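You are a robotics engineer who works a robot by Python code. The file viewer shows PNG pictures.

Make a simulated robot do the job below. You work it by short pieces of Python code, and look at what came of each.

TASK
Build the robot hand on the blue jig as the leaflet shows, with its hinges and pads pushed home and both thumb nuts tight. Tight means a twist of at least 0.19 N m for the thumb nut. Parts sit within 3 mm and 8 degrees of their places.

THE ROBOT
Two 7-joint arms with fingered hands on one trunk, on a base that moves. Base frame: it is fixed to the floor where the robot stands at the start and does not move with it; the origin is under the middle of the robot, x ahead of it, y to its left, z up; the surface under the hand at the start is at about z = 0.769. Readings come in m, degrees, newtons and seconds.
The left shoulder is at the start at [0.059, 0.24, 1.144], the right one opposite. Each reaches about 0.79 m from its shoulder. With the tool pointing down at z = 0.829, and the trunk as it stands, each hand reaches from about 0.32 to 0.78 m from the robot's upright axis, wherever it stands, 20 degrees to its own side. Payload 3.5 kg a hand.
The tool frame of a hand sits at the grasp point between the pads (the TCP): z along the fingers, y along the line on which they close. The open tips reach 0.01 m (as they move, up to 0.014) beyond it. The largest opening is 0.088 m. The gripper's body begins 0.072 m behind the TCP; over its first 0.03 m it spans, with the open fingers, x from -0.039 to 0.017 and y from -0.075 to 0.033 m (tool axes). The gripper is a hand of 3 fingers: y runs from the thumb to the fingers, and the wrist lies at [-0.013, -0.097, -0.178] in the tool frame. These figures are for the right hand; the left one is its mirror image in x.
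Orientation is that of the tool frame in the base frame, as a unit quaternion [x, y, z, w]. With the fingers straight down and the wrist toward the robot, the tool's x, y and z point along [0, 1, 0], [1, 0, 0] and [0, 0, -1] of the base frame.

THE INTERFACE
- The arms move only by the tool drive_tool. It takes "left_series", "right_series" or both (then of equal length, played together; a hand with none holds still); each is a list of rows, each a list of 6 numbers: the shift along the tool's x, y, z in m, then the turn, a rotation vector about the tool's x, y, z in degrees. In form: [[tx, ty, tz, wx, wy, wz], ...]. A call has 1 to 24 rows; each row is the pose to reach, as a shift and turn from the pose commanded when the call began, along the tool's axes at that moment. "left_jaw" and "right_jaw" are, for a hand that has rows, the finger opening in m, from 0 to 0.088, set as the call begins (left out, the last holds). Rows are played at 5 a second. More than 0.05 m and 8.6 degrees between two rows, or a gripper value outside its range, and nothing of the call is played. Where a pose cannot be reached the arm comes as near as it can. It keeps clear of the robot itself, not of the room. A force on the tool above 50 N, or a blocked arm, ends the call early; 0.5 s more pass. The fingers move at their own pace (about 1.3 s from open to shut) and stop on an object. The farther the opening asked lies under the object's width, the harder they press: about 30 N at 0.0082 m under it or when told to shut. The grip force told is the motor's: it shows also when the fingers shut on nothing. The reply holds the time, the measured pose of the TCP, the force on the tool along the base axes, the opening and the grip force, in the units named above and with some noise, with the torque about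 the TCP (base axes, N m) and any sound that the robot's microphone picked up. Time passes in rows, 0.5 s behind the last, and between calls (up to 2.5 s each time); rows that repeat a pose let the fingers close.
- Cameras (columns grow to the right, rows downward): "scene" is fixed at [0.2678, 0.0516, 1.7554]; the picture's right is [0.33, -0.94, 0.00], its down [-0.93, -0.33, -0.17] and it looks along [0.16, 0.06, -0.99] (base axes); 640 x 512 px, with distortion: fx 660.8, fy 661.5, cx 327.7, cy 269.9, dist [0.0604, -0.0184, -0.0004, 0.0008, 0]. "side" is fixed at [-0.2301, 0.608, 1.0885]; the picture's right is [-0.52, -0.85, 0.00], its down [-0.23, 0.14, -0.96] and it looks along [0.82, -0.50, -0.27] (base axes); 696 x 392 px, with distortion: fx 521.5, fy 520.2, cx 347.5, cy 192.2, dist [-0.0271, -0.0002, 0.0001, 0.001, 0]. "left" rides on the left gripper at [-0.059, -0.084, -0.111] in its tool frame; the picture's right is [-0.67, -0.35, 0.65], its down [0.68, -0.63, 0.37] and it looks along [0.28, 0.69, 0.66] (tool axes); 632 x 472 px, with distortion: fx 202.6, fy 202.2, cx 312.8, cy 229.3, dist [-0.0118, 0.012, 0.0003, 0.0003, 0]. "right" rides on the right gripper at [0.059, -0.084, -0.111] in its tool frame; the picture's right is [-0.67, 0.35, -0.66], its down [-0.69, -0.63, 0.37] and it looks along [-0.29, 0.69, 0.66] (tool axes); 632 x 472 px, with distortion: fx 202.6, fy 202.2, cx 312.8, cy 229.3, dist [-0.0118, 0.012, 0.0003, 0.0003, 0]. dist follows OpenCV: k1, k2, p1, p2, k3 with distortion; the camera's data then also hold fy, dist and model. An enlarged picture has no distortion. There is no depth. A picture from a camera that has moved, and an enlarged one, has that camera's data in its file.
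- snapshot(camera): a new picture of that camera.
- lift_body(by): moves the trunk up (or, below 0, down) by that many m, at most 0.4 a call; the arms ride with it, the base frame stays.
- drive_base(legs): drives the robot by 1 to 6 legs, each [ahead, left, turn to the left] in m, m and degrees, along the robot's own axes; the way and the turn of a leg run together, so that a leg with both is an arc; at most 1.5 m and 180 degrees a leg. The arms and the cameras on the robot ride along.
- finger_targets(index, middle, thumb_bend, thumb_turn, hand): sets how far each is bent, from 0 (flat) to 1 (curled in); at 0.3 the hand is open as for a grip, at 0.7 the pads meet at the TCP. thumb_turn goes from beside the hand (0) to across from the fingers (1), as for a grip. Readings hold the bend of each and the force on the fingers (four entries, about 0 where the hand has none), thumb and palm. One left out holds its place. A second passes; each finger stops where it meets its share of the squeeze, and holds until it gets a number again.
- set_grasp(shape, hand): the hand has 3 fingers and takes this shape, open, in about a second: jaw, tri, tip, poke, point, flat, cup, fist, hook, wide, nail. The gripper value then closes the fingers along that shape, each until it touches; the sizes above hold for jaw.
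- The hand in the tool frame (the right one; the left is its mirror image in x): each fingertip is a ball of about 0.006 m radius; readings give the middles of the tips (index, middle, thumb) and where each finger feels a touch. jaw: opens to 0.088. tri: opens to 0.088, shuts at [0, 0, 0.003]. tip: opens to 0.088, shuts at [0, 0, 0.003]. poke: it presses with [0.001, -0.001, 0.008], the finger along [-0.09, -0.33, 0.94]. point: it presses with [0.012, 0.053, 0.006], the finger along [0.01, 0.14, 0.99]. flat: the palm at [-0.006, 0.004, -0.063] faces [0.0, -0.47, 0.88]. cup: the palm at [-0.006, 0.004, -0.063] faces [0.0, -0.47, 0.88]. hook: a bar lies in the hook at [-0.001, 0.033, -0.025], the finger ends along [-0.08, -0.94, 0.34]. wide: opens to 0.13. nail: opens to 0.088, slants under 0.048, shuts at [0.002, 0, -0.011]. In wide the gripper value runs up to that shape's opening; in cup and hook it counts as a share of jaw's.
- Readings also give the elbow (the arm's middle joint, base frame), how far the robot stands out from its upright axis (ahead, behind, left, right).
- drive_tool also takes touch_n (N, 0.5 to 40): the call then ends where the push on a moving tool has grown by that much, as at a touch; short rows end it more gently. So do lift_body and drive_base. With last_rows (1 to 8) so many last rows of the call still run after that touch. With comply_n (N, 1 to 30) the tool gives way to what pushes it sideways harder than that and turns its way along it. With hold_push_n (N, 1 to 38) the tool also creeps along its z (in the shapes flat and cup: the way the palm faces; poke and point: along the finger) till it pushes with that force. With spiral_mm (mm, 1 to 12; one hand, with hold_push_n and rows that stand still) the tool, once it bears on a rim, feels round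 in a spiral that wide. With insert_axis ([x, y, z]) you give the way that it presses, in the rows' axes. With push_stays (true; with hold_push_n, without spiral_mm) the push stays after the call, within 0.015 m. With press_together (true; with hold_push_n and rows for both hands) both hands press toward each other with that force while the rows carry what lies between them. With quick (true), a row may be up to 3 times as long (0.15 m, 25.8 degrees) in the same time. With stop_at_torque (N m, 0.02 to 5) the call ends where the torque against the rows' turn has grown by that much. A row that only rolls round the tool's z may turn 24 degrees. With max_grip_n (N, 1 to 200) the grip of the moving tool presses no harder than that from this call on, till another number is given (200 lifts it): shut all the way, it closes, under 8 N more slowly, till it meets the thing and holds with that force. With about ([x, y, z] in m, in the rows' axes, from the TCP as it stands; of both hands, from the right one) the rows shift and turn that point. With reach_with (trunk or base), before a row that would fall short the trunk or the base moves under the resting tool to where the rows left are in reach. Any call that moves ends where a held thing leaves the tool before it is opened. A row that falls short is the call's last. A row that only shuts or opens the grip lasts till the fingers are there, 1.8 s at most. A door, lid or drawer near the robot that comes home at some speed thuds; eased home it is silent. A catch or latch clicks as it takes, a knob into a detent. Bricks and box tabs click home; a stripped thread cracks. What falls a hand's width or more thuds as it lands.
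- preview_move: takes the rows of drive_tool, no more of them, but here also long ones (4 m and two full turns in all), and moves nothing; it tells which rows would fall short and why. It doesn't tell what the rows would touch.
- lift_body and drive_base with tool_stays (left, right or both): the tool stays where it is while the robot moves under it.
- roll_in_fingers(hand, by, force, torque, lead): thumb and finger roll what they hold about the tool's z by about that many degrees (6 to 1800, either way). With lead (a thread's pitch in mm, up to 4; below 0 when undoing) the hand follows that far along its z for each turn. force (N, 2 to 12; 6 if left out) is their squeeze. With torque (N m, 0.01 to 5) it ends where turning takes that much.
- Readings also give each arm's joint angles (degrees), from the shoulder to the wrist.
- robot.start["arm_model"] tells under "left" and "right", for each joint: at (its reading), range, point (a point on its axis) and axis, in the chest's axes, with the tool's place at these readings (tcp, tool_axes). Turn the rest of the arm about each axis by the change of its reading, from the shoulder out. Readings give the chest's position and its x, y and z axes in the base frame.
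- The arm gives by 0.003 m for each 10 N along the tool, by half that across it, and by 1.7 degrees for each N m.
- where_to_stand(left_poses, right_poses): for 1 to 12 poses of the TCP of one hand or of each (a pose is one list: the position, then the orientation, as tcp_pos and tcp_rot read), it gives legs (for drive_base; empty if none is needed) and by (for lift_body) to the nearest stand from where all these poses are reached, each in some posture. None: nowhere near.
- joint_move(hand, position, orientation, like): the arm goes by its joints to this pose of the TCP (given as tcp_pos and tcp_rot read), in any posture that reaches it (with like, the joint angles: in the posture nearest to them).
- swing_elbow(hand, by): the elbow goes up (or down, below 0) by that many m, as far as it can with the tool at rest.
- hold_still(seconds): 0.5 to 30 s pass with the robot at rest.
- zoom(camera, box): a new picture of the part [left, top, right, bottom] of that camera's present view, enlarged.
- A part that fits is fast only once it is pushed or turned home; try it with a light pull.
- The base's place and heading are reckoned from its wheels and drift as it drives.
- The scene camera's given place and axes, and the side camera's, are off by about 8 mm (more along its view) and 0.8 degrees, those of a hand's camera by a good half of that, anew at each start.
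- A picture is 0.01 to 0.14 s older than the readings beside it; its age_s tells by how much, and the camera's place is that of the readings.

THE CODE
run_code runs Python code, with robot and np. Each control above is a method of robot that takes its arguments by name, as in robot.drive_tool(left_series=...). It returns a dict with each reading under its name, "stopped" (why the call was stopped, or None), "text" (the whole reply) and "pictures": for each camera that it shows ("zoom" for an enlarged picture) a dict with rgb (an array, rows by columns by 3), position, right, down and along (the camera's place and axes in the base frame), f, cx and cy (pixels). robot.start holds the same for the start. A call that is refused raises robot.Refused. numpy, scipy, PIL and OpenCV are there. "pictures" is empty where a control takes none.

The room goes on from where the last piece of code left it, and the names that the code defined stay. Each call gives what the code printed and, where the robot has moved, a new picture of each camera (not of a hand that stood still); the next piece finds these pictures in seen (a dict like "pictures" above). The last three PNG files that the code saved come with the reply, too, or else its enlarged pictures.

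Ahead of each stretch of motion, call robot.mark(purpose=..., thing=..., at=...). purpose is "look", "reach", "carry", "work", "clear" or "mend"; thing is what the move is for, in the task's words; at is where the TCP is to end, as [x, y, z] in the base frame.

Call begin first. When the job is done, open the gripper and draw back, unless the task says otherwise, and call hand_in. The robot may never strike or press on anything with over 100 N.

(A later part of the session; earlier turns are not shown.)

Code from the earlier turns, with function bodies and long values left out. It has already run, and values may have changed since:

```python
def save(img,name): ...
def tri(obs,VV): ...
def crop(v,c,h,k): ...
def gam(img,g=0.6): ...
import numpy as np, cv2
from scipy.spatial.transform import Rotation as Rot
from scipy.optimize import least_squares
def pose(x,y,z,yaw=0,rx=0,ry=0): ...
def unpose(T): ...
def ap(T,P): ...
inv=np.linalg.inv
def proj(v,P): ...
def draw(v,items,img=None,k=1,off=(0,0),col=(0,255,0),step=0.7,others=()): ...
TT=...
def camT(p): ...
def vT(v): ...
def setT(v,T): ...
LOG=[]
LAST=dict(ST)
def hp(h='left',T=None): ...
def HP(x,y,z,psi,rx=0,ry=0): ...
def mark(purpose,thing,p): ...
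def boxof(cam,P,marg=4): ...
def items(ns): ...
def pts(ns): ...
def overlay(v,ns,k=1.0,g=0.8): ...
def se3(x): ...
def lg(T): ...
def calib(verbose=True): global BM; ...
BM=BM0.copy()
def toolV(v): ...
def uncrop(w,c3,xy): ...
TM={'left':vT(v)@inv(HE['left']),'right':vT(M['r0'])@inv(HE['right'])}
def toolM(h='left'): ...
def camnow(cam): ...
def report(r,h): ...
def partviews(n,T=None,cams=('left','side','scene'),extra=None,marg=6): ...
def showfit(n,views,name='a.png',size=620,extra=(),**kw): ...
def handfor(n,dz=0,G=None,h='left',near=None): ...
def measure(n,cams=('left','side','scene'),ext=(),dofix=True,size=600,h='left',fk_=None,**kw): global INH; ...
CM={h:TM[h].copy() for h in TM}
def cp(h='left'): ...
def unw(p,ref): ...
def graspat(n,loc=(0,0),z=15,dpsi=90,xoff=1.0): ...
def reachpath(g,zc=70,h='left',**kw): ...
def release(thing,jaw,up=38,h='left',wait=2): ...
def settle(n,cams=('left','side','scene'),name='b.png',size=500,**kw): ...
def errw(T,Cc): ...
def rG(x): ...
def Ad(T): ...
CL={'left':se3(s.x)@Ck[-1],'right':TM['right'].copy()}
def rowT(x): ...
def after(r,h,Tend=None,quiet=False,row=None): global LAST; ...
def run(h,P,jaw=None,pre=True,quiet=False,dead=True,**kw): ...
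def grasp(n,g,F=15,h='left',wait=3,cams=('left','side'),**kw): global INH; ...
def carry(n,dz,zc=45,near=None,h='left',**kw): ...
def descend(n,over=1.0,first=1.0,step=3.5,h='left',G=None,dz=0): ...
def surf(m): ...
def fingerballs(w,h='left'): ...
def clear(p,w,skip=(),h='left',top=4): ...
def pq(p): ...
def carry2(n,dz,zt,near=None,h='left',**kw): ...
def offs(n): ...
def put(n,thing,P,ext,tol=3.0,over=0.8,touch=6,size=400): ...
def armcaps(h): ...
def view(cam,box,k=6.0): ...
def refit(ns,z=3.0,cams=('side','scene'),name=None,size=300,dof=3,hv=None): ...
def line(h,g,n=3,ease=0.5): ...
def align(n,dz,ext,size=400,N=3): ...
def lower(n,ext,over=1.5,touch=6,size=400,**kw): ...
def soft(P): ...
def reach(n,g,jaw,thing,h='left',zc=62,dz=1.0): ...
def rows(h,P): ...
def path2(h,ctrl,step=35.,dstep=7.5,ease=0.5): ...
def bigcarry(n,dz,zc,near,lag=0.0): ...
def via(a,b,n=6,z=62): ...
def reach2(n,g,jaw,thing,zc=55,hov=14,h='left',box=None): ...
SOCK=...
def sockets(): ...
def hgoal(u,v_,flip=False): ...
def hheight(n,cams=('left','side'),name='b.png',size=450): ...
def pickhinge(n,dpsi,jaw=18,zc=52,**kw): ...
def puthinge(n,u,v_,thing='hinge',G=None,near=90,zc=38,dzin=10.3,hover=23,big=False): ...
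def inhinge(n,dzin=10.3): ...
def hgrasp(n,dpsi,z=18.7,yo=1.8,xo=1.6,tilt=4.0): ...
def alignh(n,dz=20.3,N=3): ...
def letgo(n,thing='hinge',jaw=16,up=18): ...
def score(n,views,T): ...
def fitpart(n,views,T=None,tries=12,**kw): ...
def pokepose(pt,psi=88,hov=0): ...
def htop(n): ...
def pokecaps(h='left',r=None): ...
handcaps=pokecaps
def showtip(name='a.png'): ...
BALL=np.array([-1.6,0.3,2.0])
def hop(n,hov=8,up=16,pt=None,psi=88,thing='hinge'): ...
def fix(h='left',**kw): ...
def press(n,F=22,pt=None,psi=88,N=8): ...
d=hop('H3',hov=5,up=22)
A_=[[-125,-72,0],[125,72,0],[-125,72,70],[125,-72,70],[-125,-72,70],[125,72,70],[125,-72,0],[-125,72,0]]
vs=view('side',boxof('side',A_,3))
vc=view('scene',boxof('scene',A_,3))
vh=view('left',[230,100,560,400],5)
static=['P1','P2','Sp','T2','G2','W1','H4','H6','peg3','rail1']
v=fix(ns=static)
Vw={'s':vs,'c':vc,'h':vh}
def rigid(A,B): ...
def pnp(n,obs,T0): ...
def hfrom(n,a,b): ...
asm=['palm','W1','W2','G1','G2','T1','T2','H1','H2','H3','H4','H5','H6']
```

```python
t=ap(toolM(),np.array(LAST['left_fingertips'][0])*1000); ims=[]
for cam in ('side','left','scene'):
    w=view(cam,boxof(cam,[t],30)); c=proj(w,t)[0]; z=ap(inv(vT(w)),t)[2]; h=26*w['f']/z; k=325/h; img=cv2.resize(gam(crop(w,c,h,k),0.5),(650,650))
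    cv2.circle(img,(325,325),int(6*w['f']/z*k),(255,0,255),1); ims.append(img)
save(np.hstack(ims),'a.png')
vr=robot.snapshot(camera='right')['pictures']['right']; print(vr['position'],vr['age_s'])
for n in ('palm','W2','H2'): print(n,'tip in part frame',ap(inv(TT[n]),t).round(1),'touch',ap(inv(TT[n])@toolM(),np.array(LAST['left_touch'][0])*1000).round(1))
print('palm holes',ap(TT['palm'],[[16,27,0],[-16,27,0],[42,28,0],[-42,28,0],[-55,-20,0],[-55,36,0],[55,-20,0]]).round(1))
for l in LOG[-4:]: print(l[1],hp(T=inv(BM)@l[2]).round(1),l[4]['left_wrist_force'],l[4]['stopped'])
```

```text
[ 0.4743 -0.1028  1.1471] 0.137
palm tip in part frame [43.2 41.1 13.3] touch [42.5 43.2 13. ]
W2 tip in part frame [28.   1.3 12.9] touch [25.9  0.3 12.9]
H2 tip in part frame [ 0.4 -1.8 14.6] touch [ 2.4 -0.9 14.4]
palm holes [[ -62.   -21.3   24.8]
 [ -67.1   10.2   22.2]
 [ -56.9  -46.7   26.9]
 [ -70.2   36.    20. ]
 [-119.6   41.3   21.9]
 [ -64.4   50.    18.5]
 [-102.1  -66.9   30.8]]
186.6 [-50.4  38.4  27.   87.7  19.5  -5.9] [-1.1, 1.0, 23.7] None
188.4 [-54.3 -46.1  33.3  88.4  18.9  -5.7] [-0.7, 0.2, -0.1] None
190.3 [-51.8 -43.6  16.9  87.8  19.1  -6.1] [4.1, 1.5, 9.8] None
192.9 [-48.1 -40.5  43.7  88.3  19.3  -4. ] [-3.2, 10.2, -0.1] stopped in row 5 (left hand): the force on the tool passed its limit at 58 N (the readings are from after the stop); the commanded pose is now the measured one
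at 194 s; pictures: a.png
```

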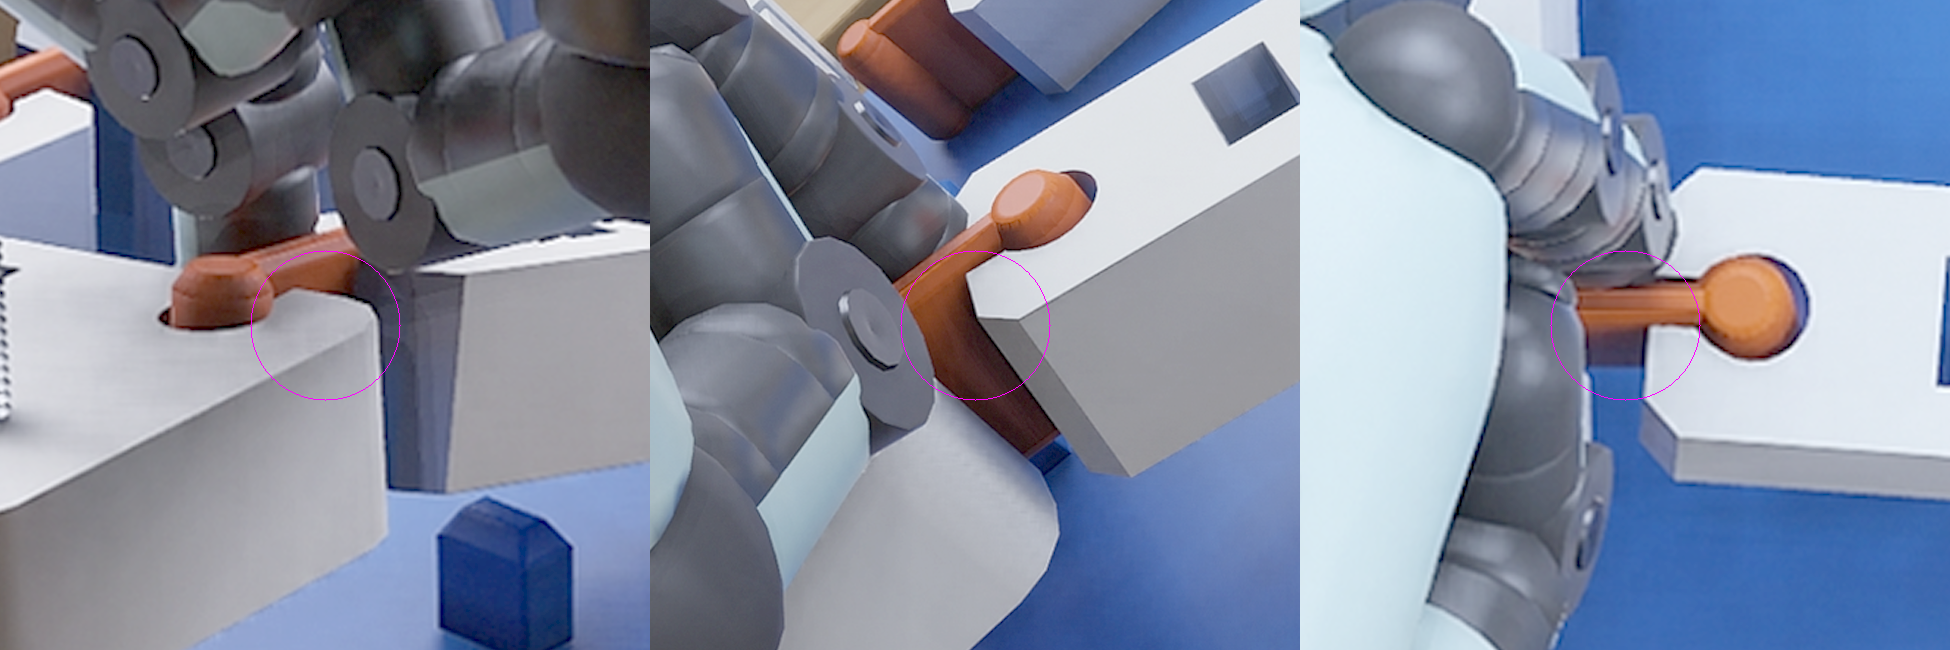

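```python
CM['left']=TM['left'].copy(); CL['left']=TM['left'].copy()
mov=['palm','W2','G1','T1','H2','H3','H5','H1']
def state(dT=None,ns=('palm','W2','G1','T1'),hs=(),box=None,pics=True,guess=None,hand=(230,100,560,400)):
    global vs,vc,vh,Vw
    v=fix(ns=static); A_=[[-125,-72,0],[125,72,0],[-125,72,60],[125,-72,60],[-125,-72,60],[125,72,60],[125,-72,0],[-125,72,0]]
    vs=view('side',boxof('side',A_,3)); vc=view('scene',boxof('scene',A_,3)); vh=view('left',list(hand),5); Vw={'s':vs,'c':vc,'h':vh}
    for n,D in (guess or {}).items(): TT[n]=pose(*D)@TT[n]
    for n in ns: TT[n]=fitpart(n,[vs,vc,vh],rngs=(18,12,7,4,2.5,2),tries=5,quiet=True); print(n,unpose(TT[n]).round(1),np.round(score(n,[vs,vc,vh],TT[n]),2))
    for n in hs: TT[n]=fitpart(n,[vs,vc,vh],rngs=(12,7,4,2.5,2),step=0.5,tries=4,quiet=True,prior=(2.,60.)); print(n,unpose(TT[n]).round(1),np.round(score(n,[vs,vc,vh],TT[n]),2))
    if pics:
        for w,nm in ((vs,'a.png'),(vc,'b.png')):
            img=gam(w['rgb'],0.7); draw(w,items(list(ns)+list(hs)),img,step=1.5); save(img,nm)
mark('mend','palm and links',(-50,-40,26))
c=cp(); r=run('left',line('left',c+[-2.5,2,-4.5,0,0,0],4),touch_n=15)
state(guess=dict(palm=(-1.5,1.5,-4),W2=(-1,1,-3),G1=(0,0,-1),H2=(-1.5,1.5,-4),H3=(0,0,-2)))
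```

```text
t 195.7 stopped: None | hand [-48.49 -37.77  37.36  88.34  19.28  -4.2 ] read [-47.6 -39.3  39.1  88.2  19.1  -4.5] w 0.0001 grip 0.1 F [-0.3, 1.9, -0.5] Tq [-0.01, 0.03, 0.04]
  tips [[-0.002, -0.0009, 0.0029], [0.0081, -0.0027, -0.0388], [-0.0048, -0.0032, -0.0338]] ff [6.4, 0.1, 0.0, 0.0, 0.0, 0.0] q [13.6, 77.9, -68.7, 136.7, -4.4, -85.7, 139.2] elbow [0.0851, 0.5297, 1.0914]
  TEXT: ["left joints allow a turn about the tool's z of: [290.0, -110.0]", 'stops so far: 1, the hardest at 58 N', 'left_touch: [[-0.003, -0.001, 0.0021], -, -]']
locate 1674 med 0.24 shift [ 0.17 -0.5  -0.74] rot [ 0.03 -0.15 -0.01]
  hand [-47.55 -38.03  37.97  88.28  19.28  -4.31]  err [ 0.94 -0.26  0.61 -0.05  0.   -0.11] chain err [ 0.94 -0.26  0.61  0.01 -0.09 -0.07]
palm [-91.2 -10.4  16.9 -80.6  -6.9  -1.6] [0.9  0.94 0.21]
W2 [ -18.5  -44.    18.5 -178.1   -6.7    9.1] [0.36 0.91 0.87]
G1 [ 32.9 -42.2   8.5   1.   -2.    8.9] [0.57 0.87 0.6 ]
T1 [ 81.9 -41.9   4.5  -0.5   0.8   4.4] [0.46 0.84 0.77]
at 196 s; pictures: scene, left, side, a.png, b.png
```

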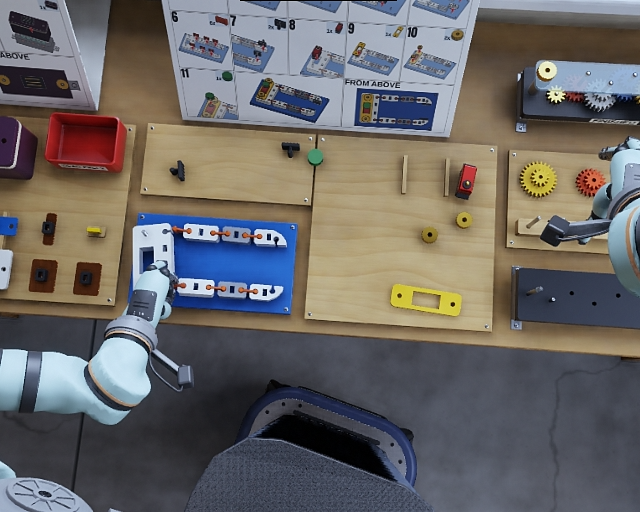

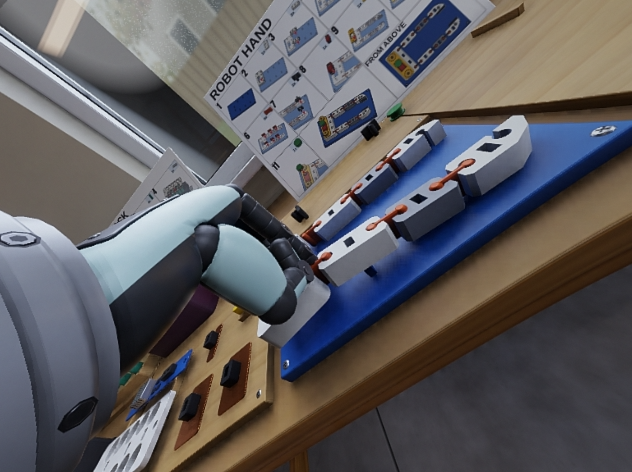

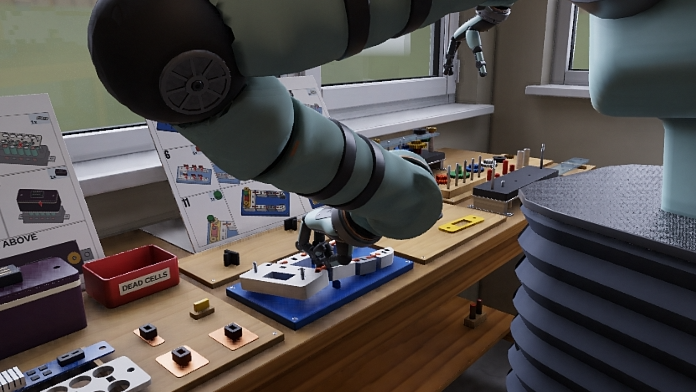

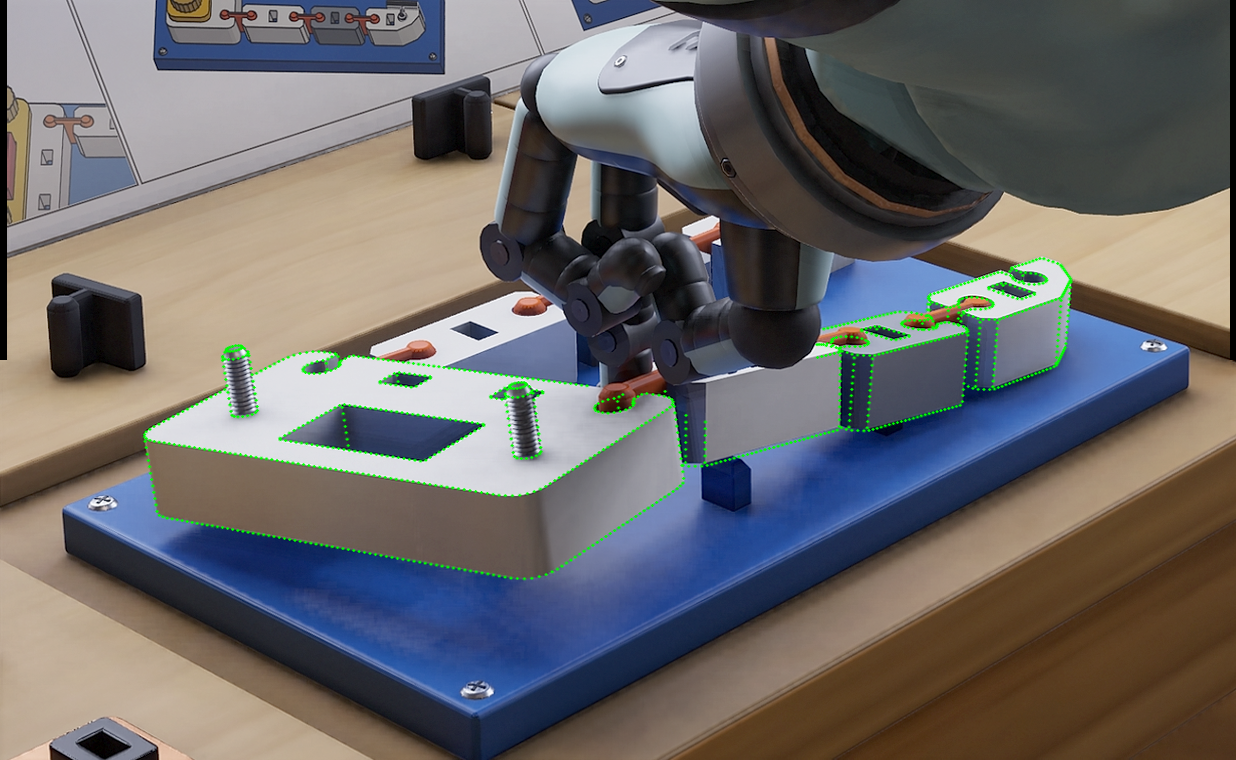

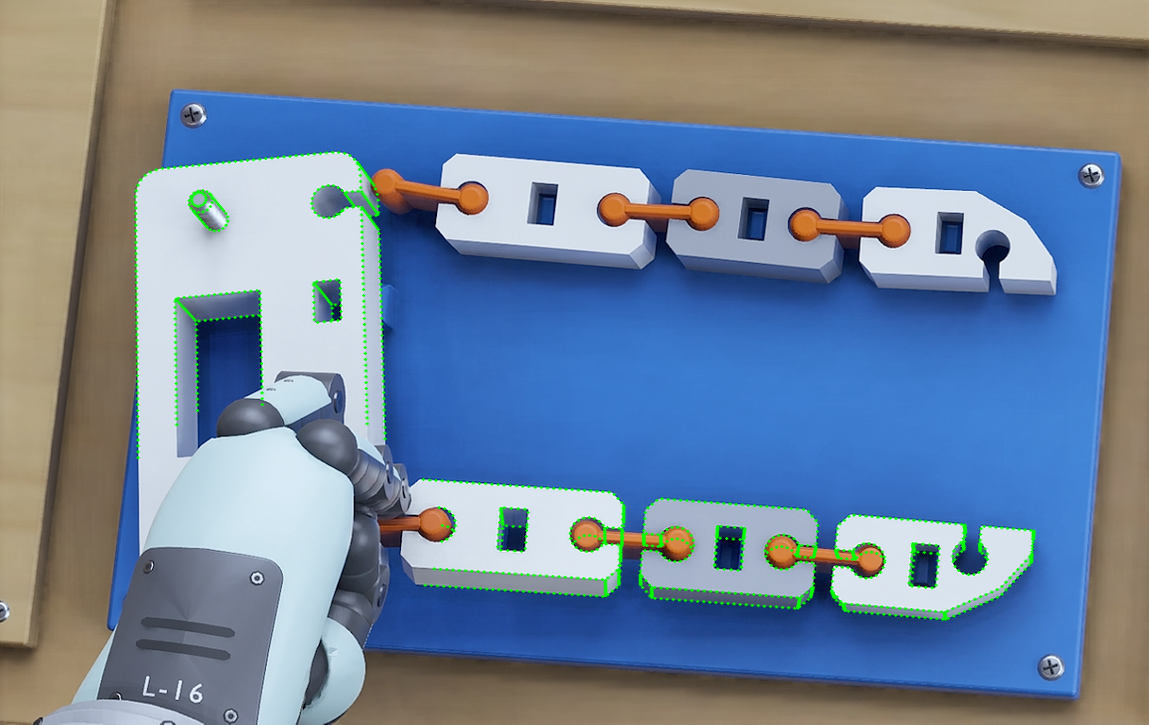

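```python
import inspect
print(LAST['text'])
state()
save(gam(vh['rgb'],0.7),'c.png')
```

```text
time: 195.7
left_tcp_pos: [0.3222, 0.3102, 0.8081]
left_tcp_rot: [0.605, 0.777, 0.111, 0.129]
left_wrist_force: [-0.3, 1.9, -0.5]
left_wrist_torque: [-0.01, 0.03, 0.04]
left_width: 0.0001
left_grip_force: 0.1
left_shape: poke
left_bend: [0.71, 0.93, 1.0, 1.0]
left_finger forces: [6.4, 0.1, 0.0, 0.0, 0.0, 0.0]
left_fingertips: [[-0.002, -0.0009, 0.0029], [0.0081, -0.0027, -0.0388], [-0.0048, -0.0032, -0.0338]]
left_touch: [[-0.003, -0.001, 0.0021], -, -]
left_joint angles: [13.6, 77.9, -68.7, 136.7, -4.4, -85.7, 139.2]
left_elbow: [0.0851, 0.5297, 1.0914]
right_tcp_pos: [0.558, -0.1602, 1.0364]
right_tcp_rot: [0.706, 0.709, -0.002, -0.001]
right_wrist_force: [-0.7, 0.1, -0.1]
right_wrist_torque: [-0.02, 0.0, 0.02]
right_width: 0.0877
right_grip_force: 0.1
right_shape: jaw
right_bend: [0.3, 0.3, 0.3, 0.97]
right_finger forces: [0.0, 0.0, 0.0, 0.1, 0.1, 0.0]
right_fingertips: [[0.0052, 0.0494, 0.0015], [-0.0089, 0.0496, 0.003], [0.0001, -0.0493, 0.0021]]
right_joint angles: [99.6, 62.8, -88.9, 105.6, -135.1, 74.5, -127.2]
right_elbow: [0.3005, -0.4083, 1.2705]
left joints allow a turn about the tool's z of: [290.0, -110.0]
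trunk travel left (down, up): [-0.259, 0.196]
robot x, y, heading: [0.0033, 0.0007, 0.1]
stands out: [0.622, 0.23, 0.592, 0.479]
chest position: [0.0023, 0.0016, 1.1812]
chest axes: [[0.9945, 0.0021, -0.105], [-0.0022, 1.0, -0.001], [0.105, 0.0012, 0.9945]]
stops so far: 1, the hardest at 58 N
locate 1669 med 0.25 shift [ 0.18 -0.51 -0.73] rot [ 0.03 -0.15 -0.01]
  hand [-47.54 -38.04  37.98  88.29  19.28  -4.31]  err [ 0.95 -0.27  0.61 -0.05  0.   -0.11] chain err [ 0.95 -0.27  0.61  0.   -0.09 -0.06]
palm [-91.2 -10.4  16.9 -80.6  -6.9  -1.6] [0.9  0.94 0.21]
W2 [ -18.5  -44.    18.5 -178.1   -6.7    9.1] [0.35 0.91 0.86]
G1 [ 32.9 -42.2   8.4   1.   -2.    8.9] [0.55 0.87 0.62]
T1 [ 81.9 -41.9   4.5  -0.5   0.8   4.4] [0.46 0.83 0.77]
at 196 s; pictures: a.png, b.png, c.png
```

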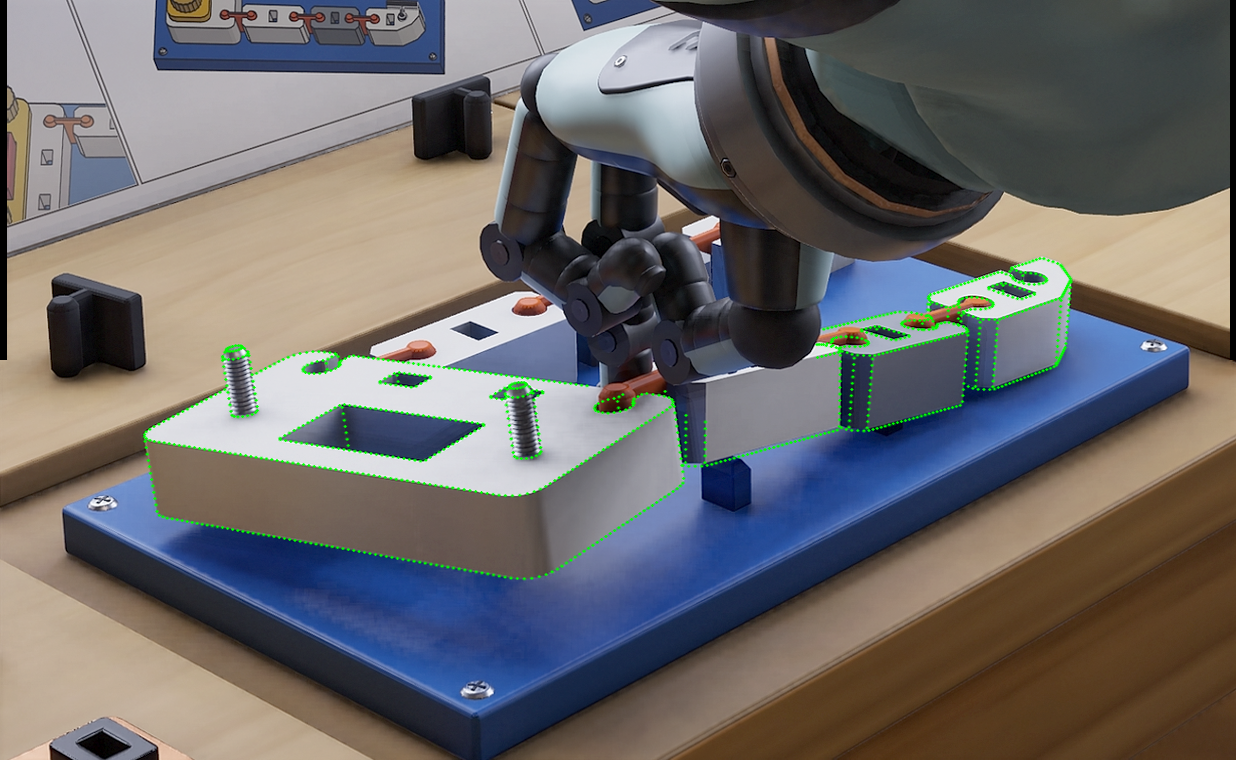

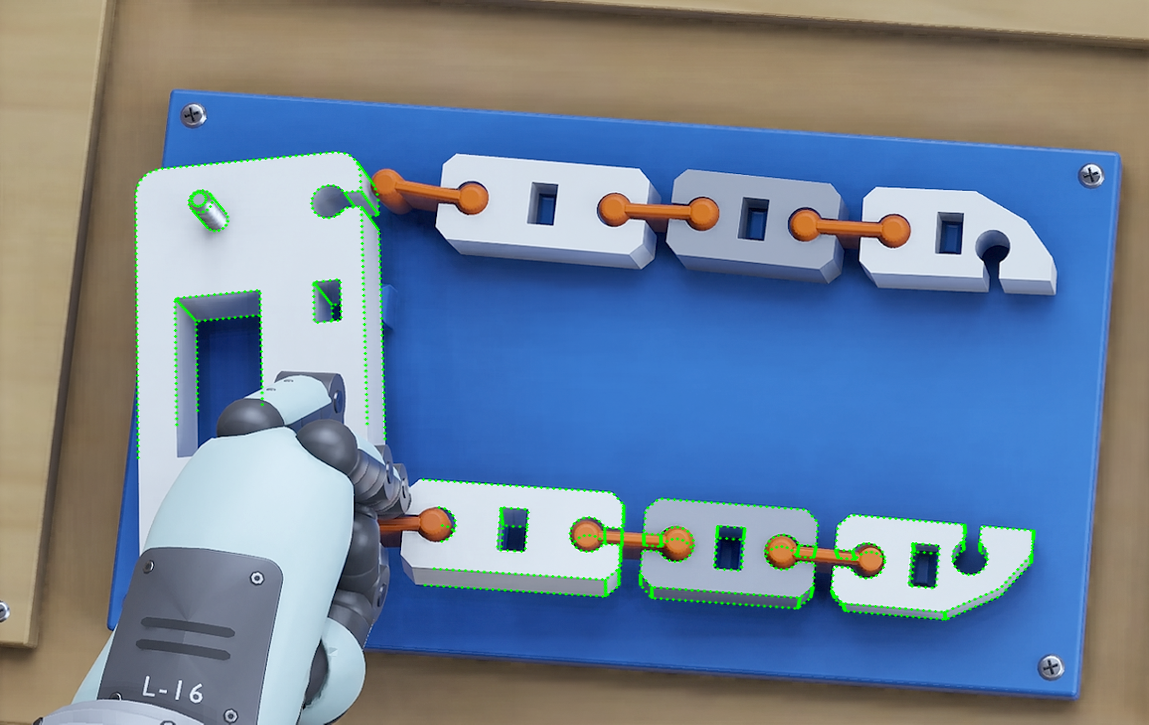

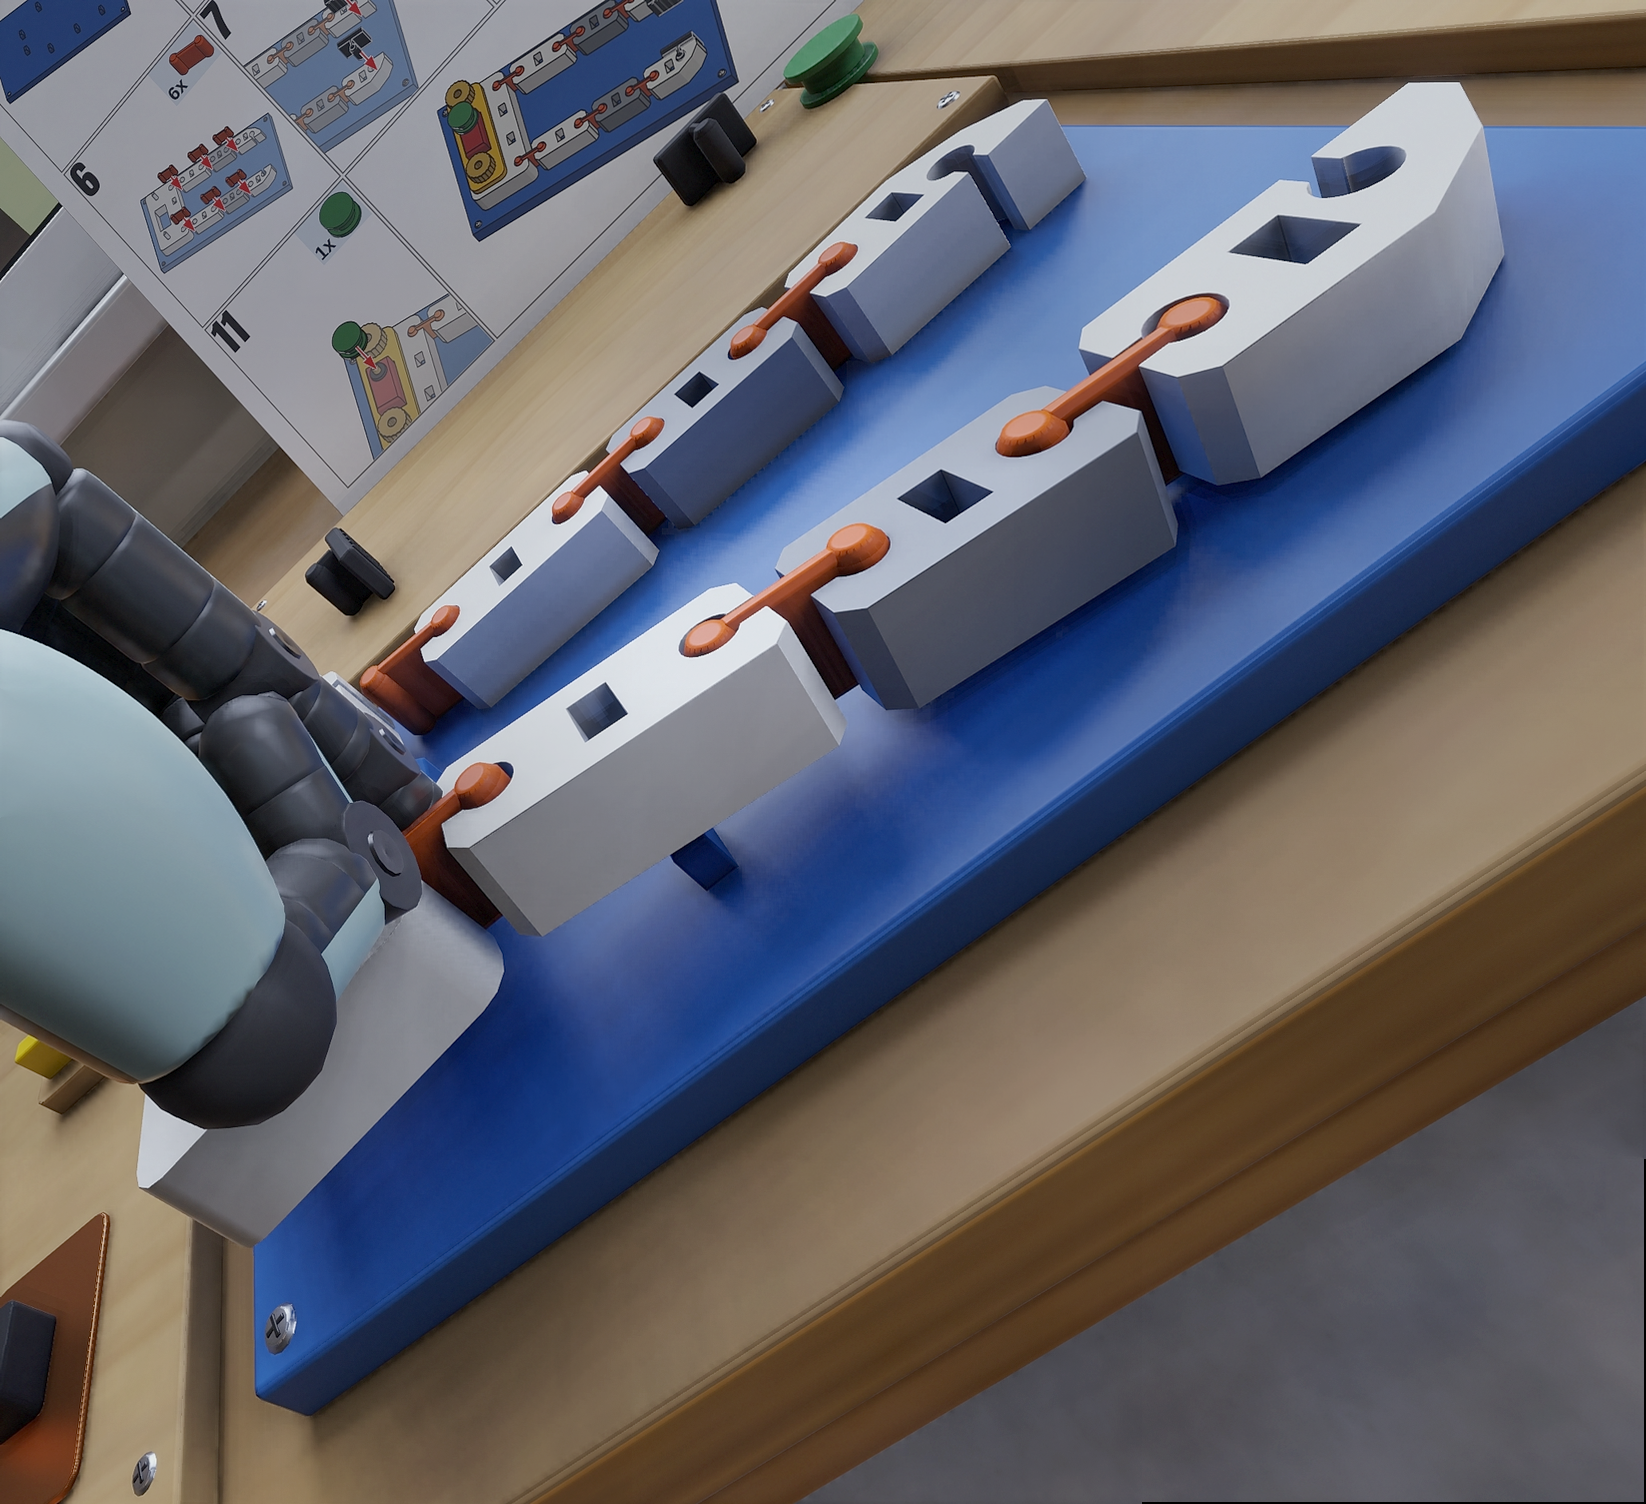

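```python
c=cp(); print(c.round(2), hp().round(2))
h0=hp()
g=np.r_[h0[0]-1.3,h0[1]+0.9,h0[2]-10.0,c[3:]]
mark('mend','palm and near white link',g)
P=[c+(g-c)*t for t in np.linspace(0,1,10)[1:]]
r=run('left',P,touch_n=4)
dz=hp()[2]-h0[2]
state(guess={'palm':(0,0.5,dz*0.45),'W2':(-1,1.5,dz*0.8),'G1':(0,0,dz*0.35),'T1':(0,0,-0.8)})
save(gam(vh['rgb'],0.7)[::2,::2],'c.png')
```

```text
[-47.83 -37.96  37.79  88.3   19.28  -4.28] [-47.54 -38.04  37.98  88.29  19.28  -4.31]
t 197.9 stopped: None | hand [-48.84 -37.14  27.98  88.3   19.28  -4.28] read [-49.7 -38.6  30.4  88.3  19.2  -4.4] w 0.0001 grip 0.0 F [-1.2, 0.9, 2.3] Tq [-0.01, 0.0, 0.02]
  tips [[-0.0018, -0.0001, 0.0027], [0.0081, -0.0027, -0.0388], [-0.0048, -0.0032, -0.0338]] ff [5.6, 0.0, 0.0, 0.0, 0.1, 0.1] q [13.3, 77.0, -69.0, 134.7, -5.9, -84.5, 139.4] elbow [0.0843, 0.5249, 1.0881]
  TEXT: ["left joints allow a turn about the tool's z of: [280.0, -110.0]", 'stops so far: 1, the hardest at 58 N', 'left_touch: [[-0.002, -0.0001, 0.0025], -, -]']
locate 1671 med 0.33 shift [ 0.34 -0.35  0.08] rot [ 0.04 -0.12  0.03]
  hand [-48.95 -36.95  29.66  88.27  19.35  -4.32]  err [-0.1   0.19  1.69 -0.03  0.07 -0.05] chain err [ 0.15  0.12  1.85  0.08 -0.06 -0.05]
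palm [-91.5  -7.2  11.7 -79.3  -3.5  -5.3] [0.13 0.59 0.09]
W2 [-19.  -41.2  12.  179.    1.4   5. ] [0.37 0.9  0.86]
G1 [ 32.9 -42.2   6.3  -0.1   0.5   5. ] [0.76 0.89 0.61]
T1 [ 82.2 -42.    3.    0.    0.3   0.7] [0.53 0.83 0.76]
at 198 s; pictures: scene, left, side, a.png, b.png, c.png
```

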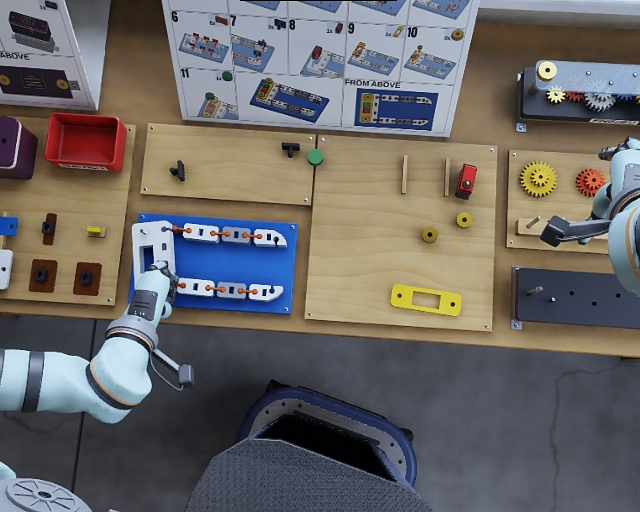

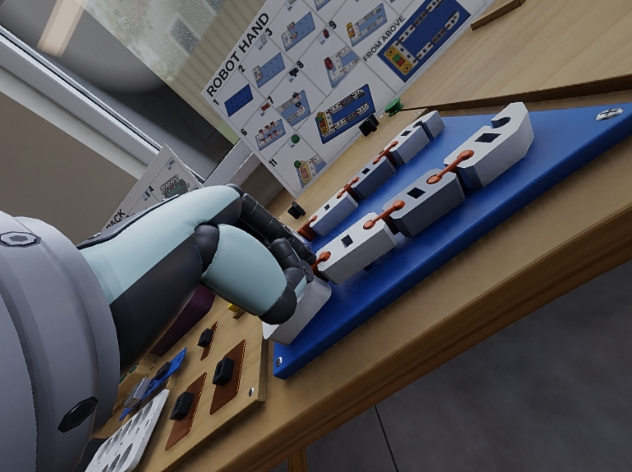

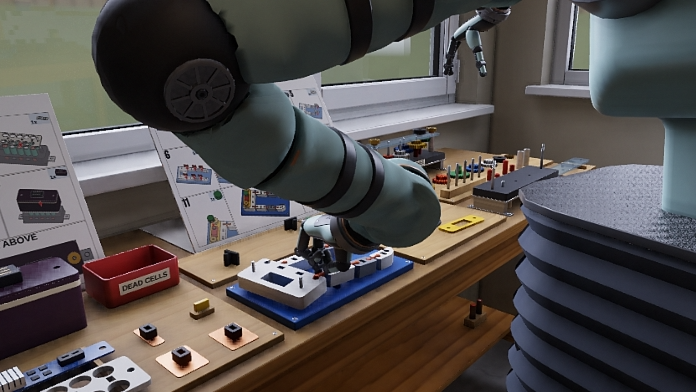

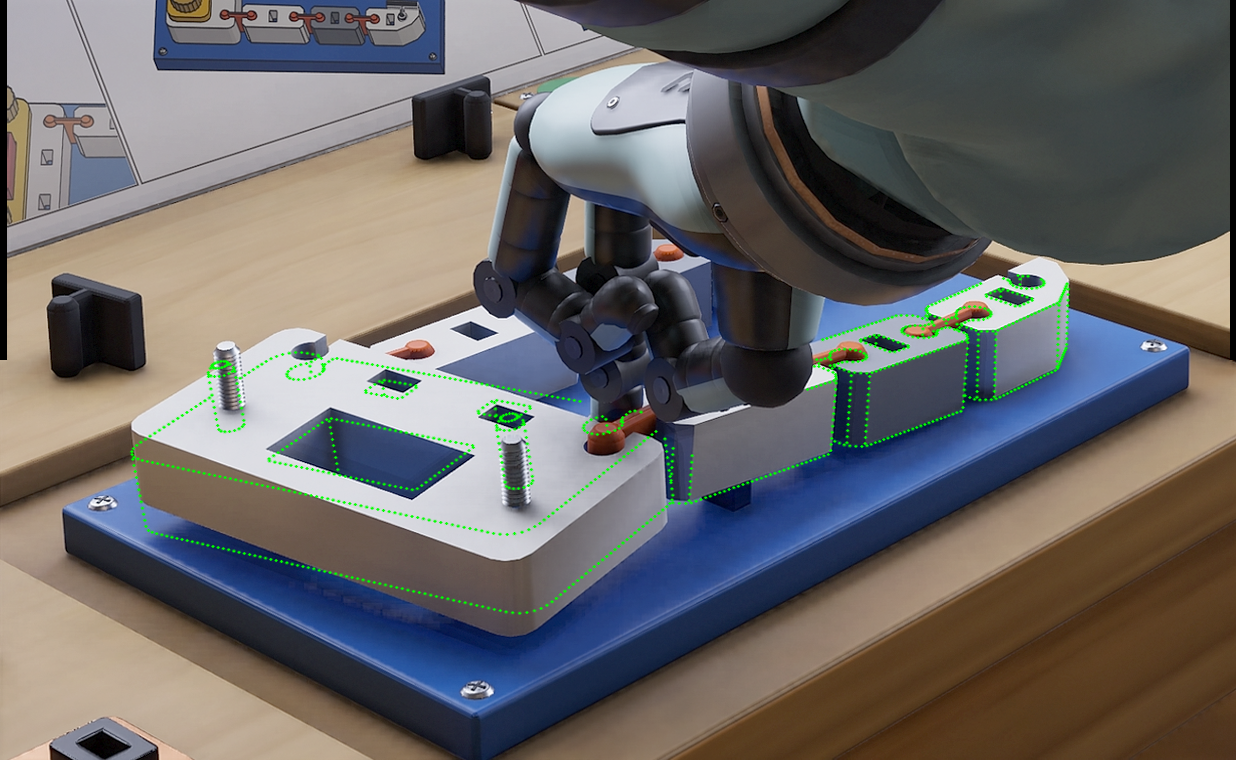

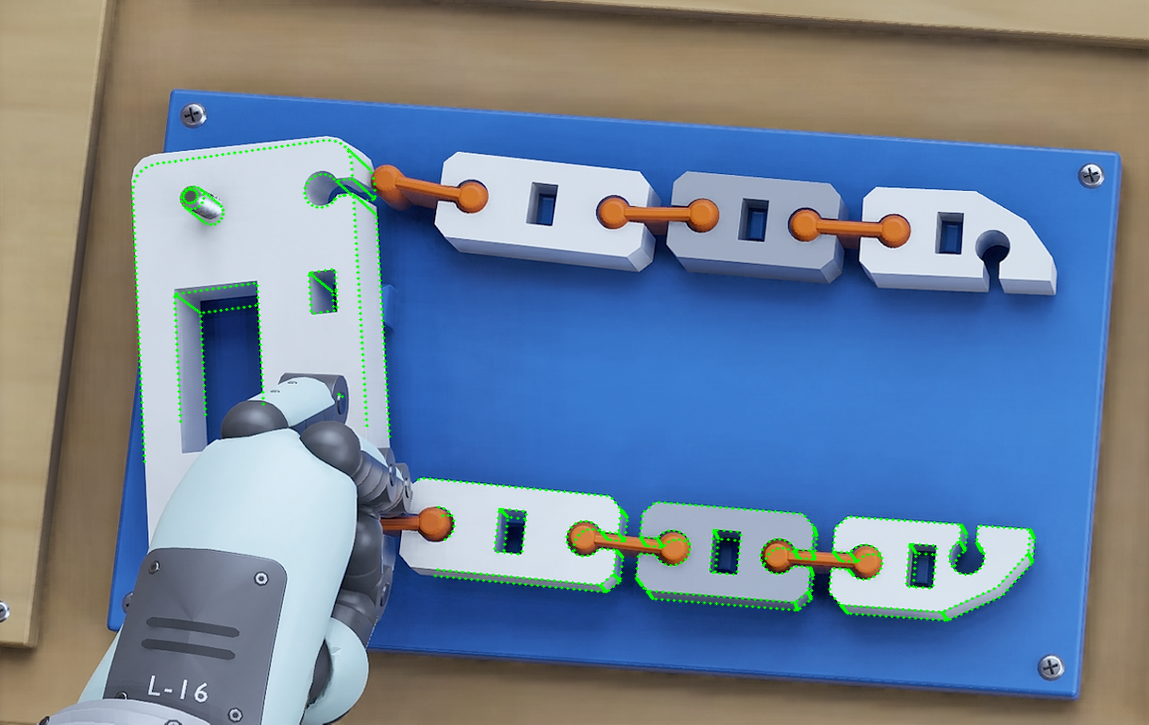

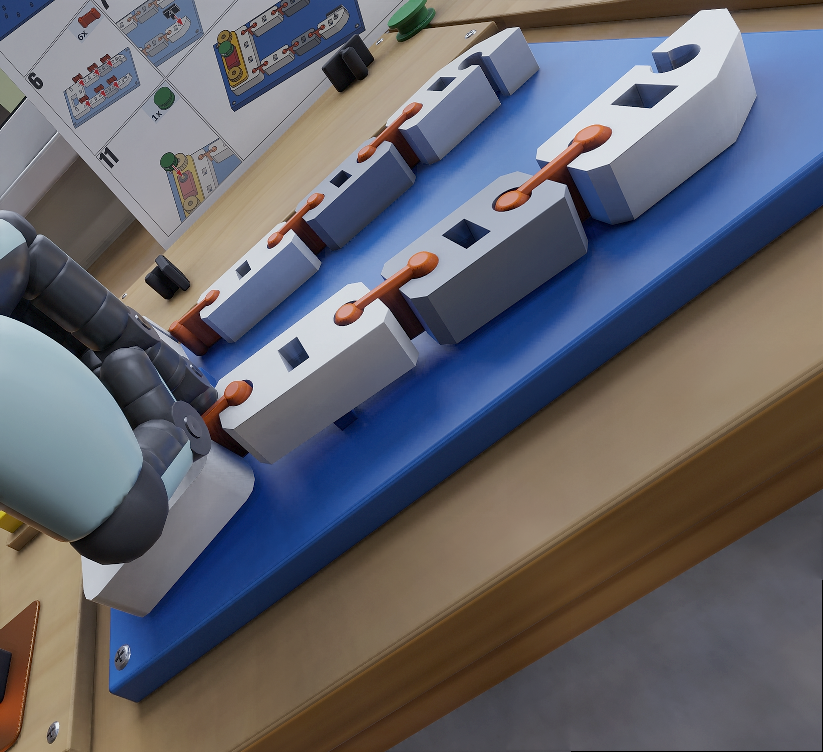

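```python
def refitp(n,views,guesses,**kw):
    best=None
    for g_ in guesses:
        T=fitpart(n,views,pose(*g_),tries=0,quiet=True,**kw); s=np.mean(score(n,views,T))
        if best is None or s>best[0]: best=(s,T)
    TT[n]=best[1]; print(n,unpose(TT[n]).round(2),np.round(score(n,views,TT[n]),2))
refitp('palm',[vs,vc,vh],[(-91,-5,z,-79.5,rx,ry) for z in (11,13) for rx in (2,5) for ry in (-8,-4)],rngs=(18,12,7,4,2.5,2))
def hingefrom(a,b):
    # a,b: (part, local xy) sockets -> hinge pose guess
    A=ap(TT[a[0]],[*a[1],10]);B=ap(TT[b[0]],[*b[1],10]); d=B-A; zz=TT[a[0]][:3,2]+TT[b[0]][:3,2]; x=d/np.linalg.norm(d); zz/=np.linalg.norm(zz); x-=zz*(x@zz); x/=np.linalg.norm(x)
    T=np.eye(4); T[:3,:3]=np.stack([x,np.cross(zz,x),zz],1); T[:3,3]=(A+B)/2-10*zz; return T
print(SOCK)
for n,a,b in (('H2',('palm',(42,28)),('W2',(18,0))),('H3',('W2',(-18,0)),('G1',(-13,0))),('H5',('G1',(13,0)),('T1',(-14,0)))):
    T=hingefrom(a,b); refitp(n,[vs,vc,vh],[unpose(T)+[0,0,dz,0,0,0] for dz in (-1,0,1)],rngs=(7,4,2.5,2),step=0.5,prior=(2.,60.))
for w,nm in ((vs,'a.png'),(vc,'b.png')):
    img=gam(w['rgb'],0.7); draw(w,items(['palm','W2','H2','H3','H5','H1']),img,step=1.5); save(img,nm)
print('tip',ap(toolM(),np.array(LAST['left_fingertips'][0])*1000).round(1))
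for nm,l in (('near hole',(16,27,0)),('far hole',(-16,27,0)),('near sock',(42,28,0)),('far sock',(-42,28,0)),('NL',(55,-20,0)),('FL',(-55,-20,0))): print(nm,ap(TT['palm'],l).round(1))
t=ap(toolM(),np.array(LAST['left_fingertips'][0])*1000)
print('tip in palm',ap(inv(TT['palm']),t).round(1),'in W2',ap(inv(TT['W2']),t).round(1),'in H2',ap(inv(TT['H2']),t).round(1))
```

```text
palm [-91.74  -5.08  11.79 -81.11   2.43  -4.54] [0.89 0.89 0.23]
{'palm': [(-42, 28), (42, 28)], 'W1': [(-18, 0), (18, 0)], 'W2': [(-18, 0), (18, 0)], 'G1': [(-13, 0), (13, 0)], 'G2': [(-13, 0), (13, 0)], 'T1': [(-14, 0)], 'T2': [(-14, 0)]}
H2 [-48.65 -41.61  14.06   7.63   0.02   4.06] [0.91 0.88]
H3 [  9.28 -42.09   8.53  -2.2    0.27   5.07] [0.56 0.73 0.83]
H5 [ 57.01 -42.09   3.3    0.2    0.03   2.78] [0.71 0.58 0.53]
tip [-47.  -36.2  27.2]
near hole [-62.7 -16.8  13.6]
far hole [-67.6  14.8  14.6]
near sock [-57.6 -42.3  12.9]
far sock [-70.7  40.7  15.4]
NL [-102.9  -62.4    8.5]
FL [-120.    46.2   11.7]
tip in palm [37.3 40.7 13.1] in W2 [29.2 -4.8 12.6] in H2 [ 1.5  5.2 13.2]
at 198 s; pictures: a.png, b.png
```

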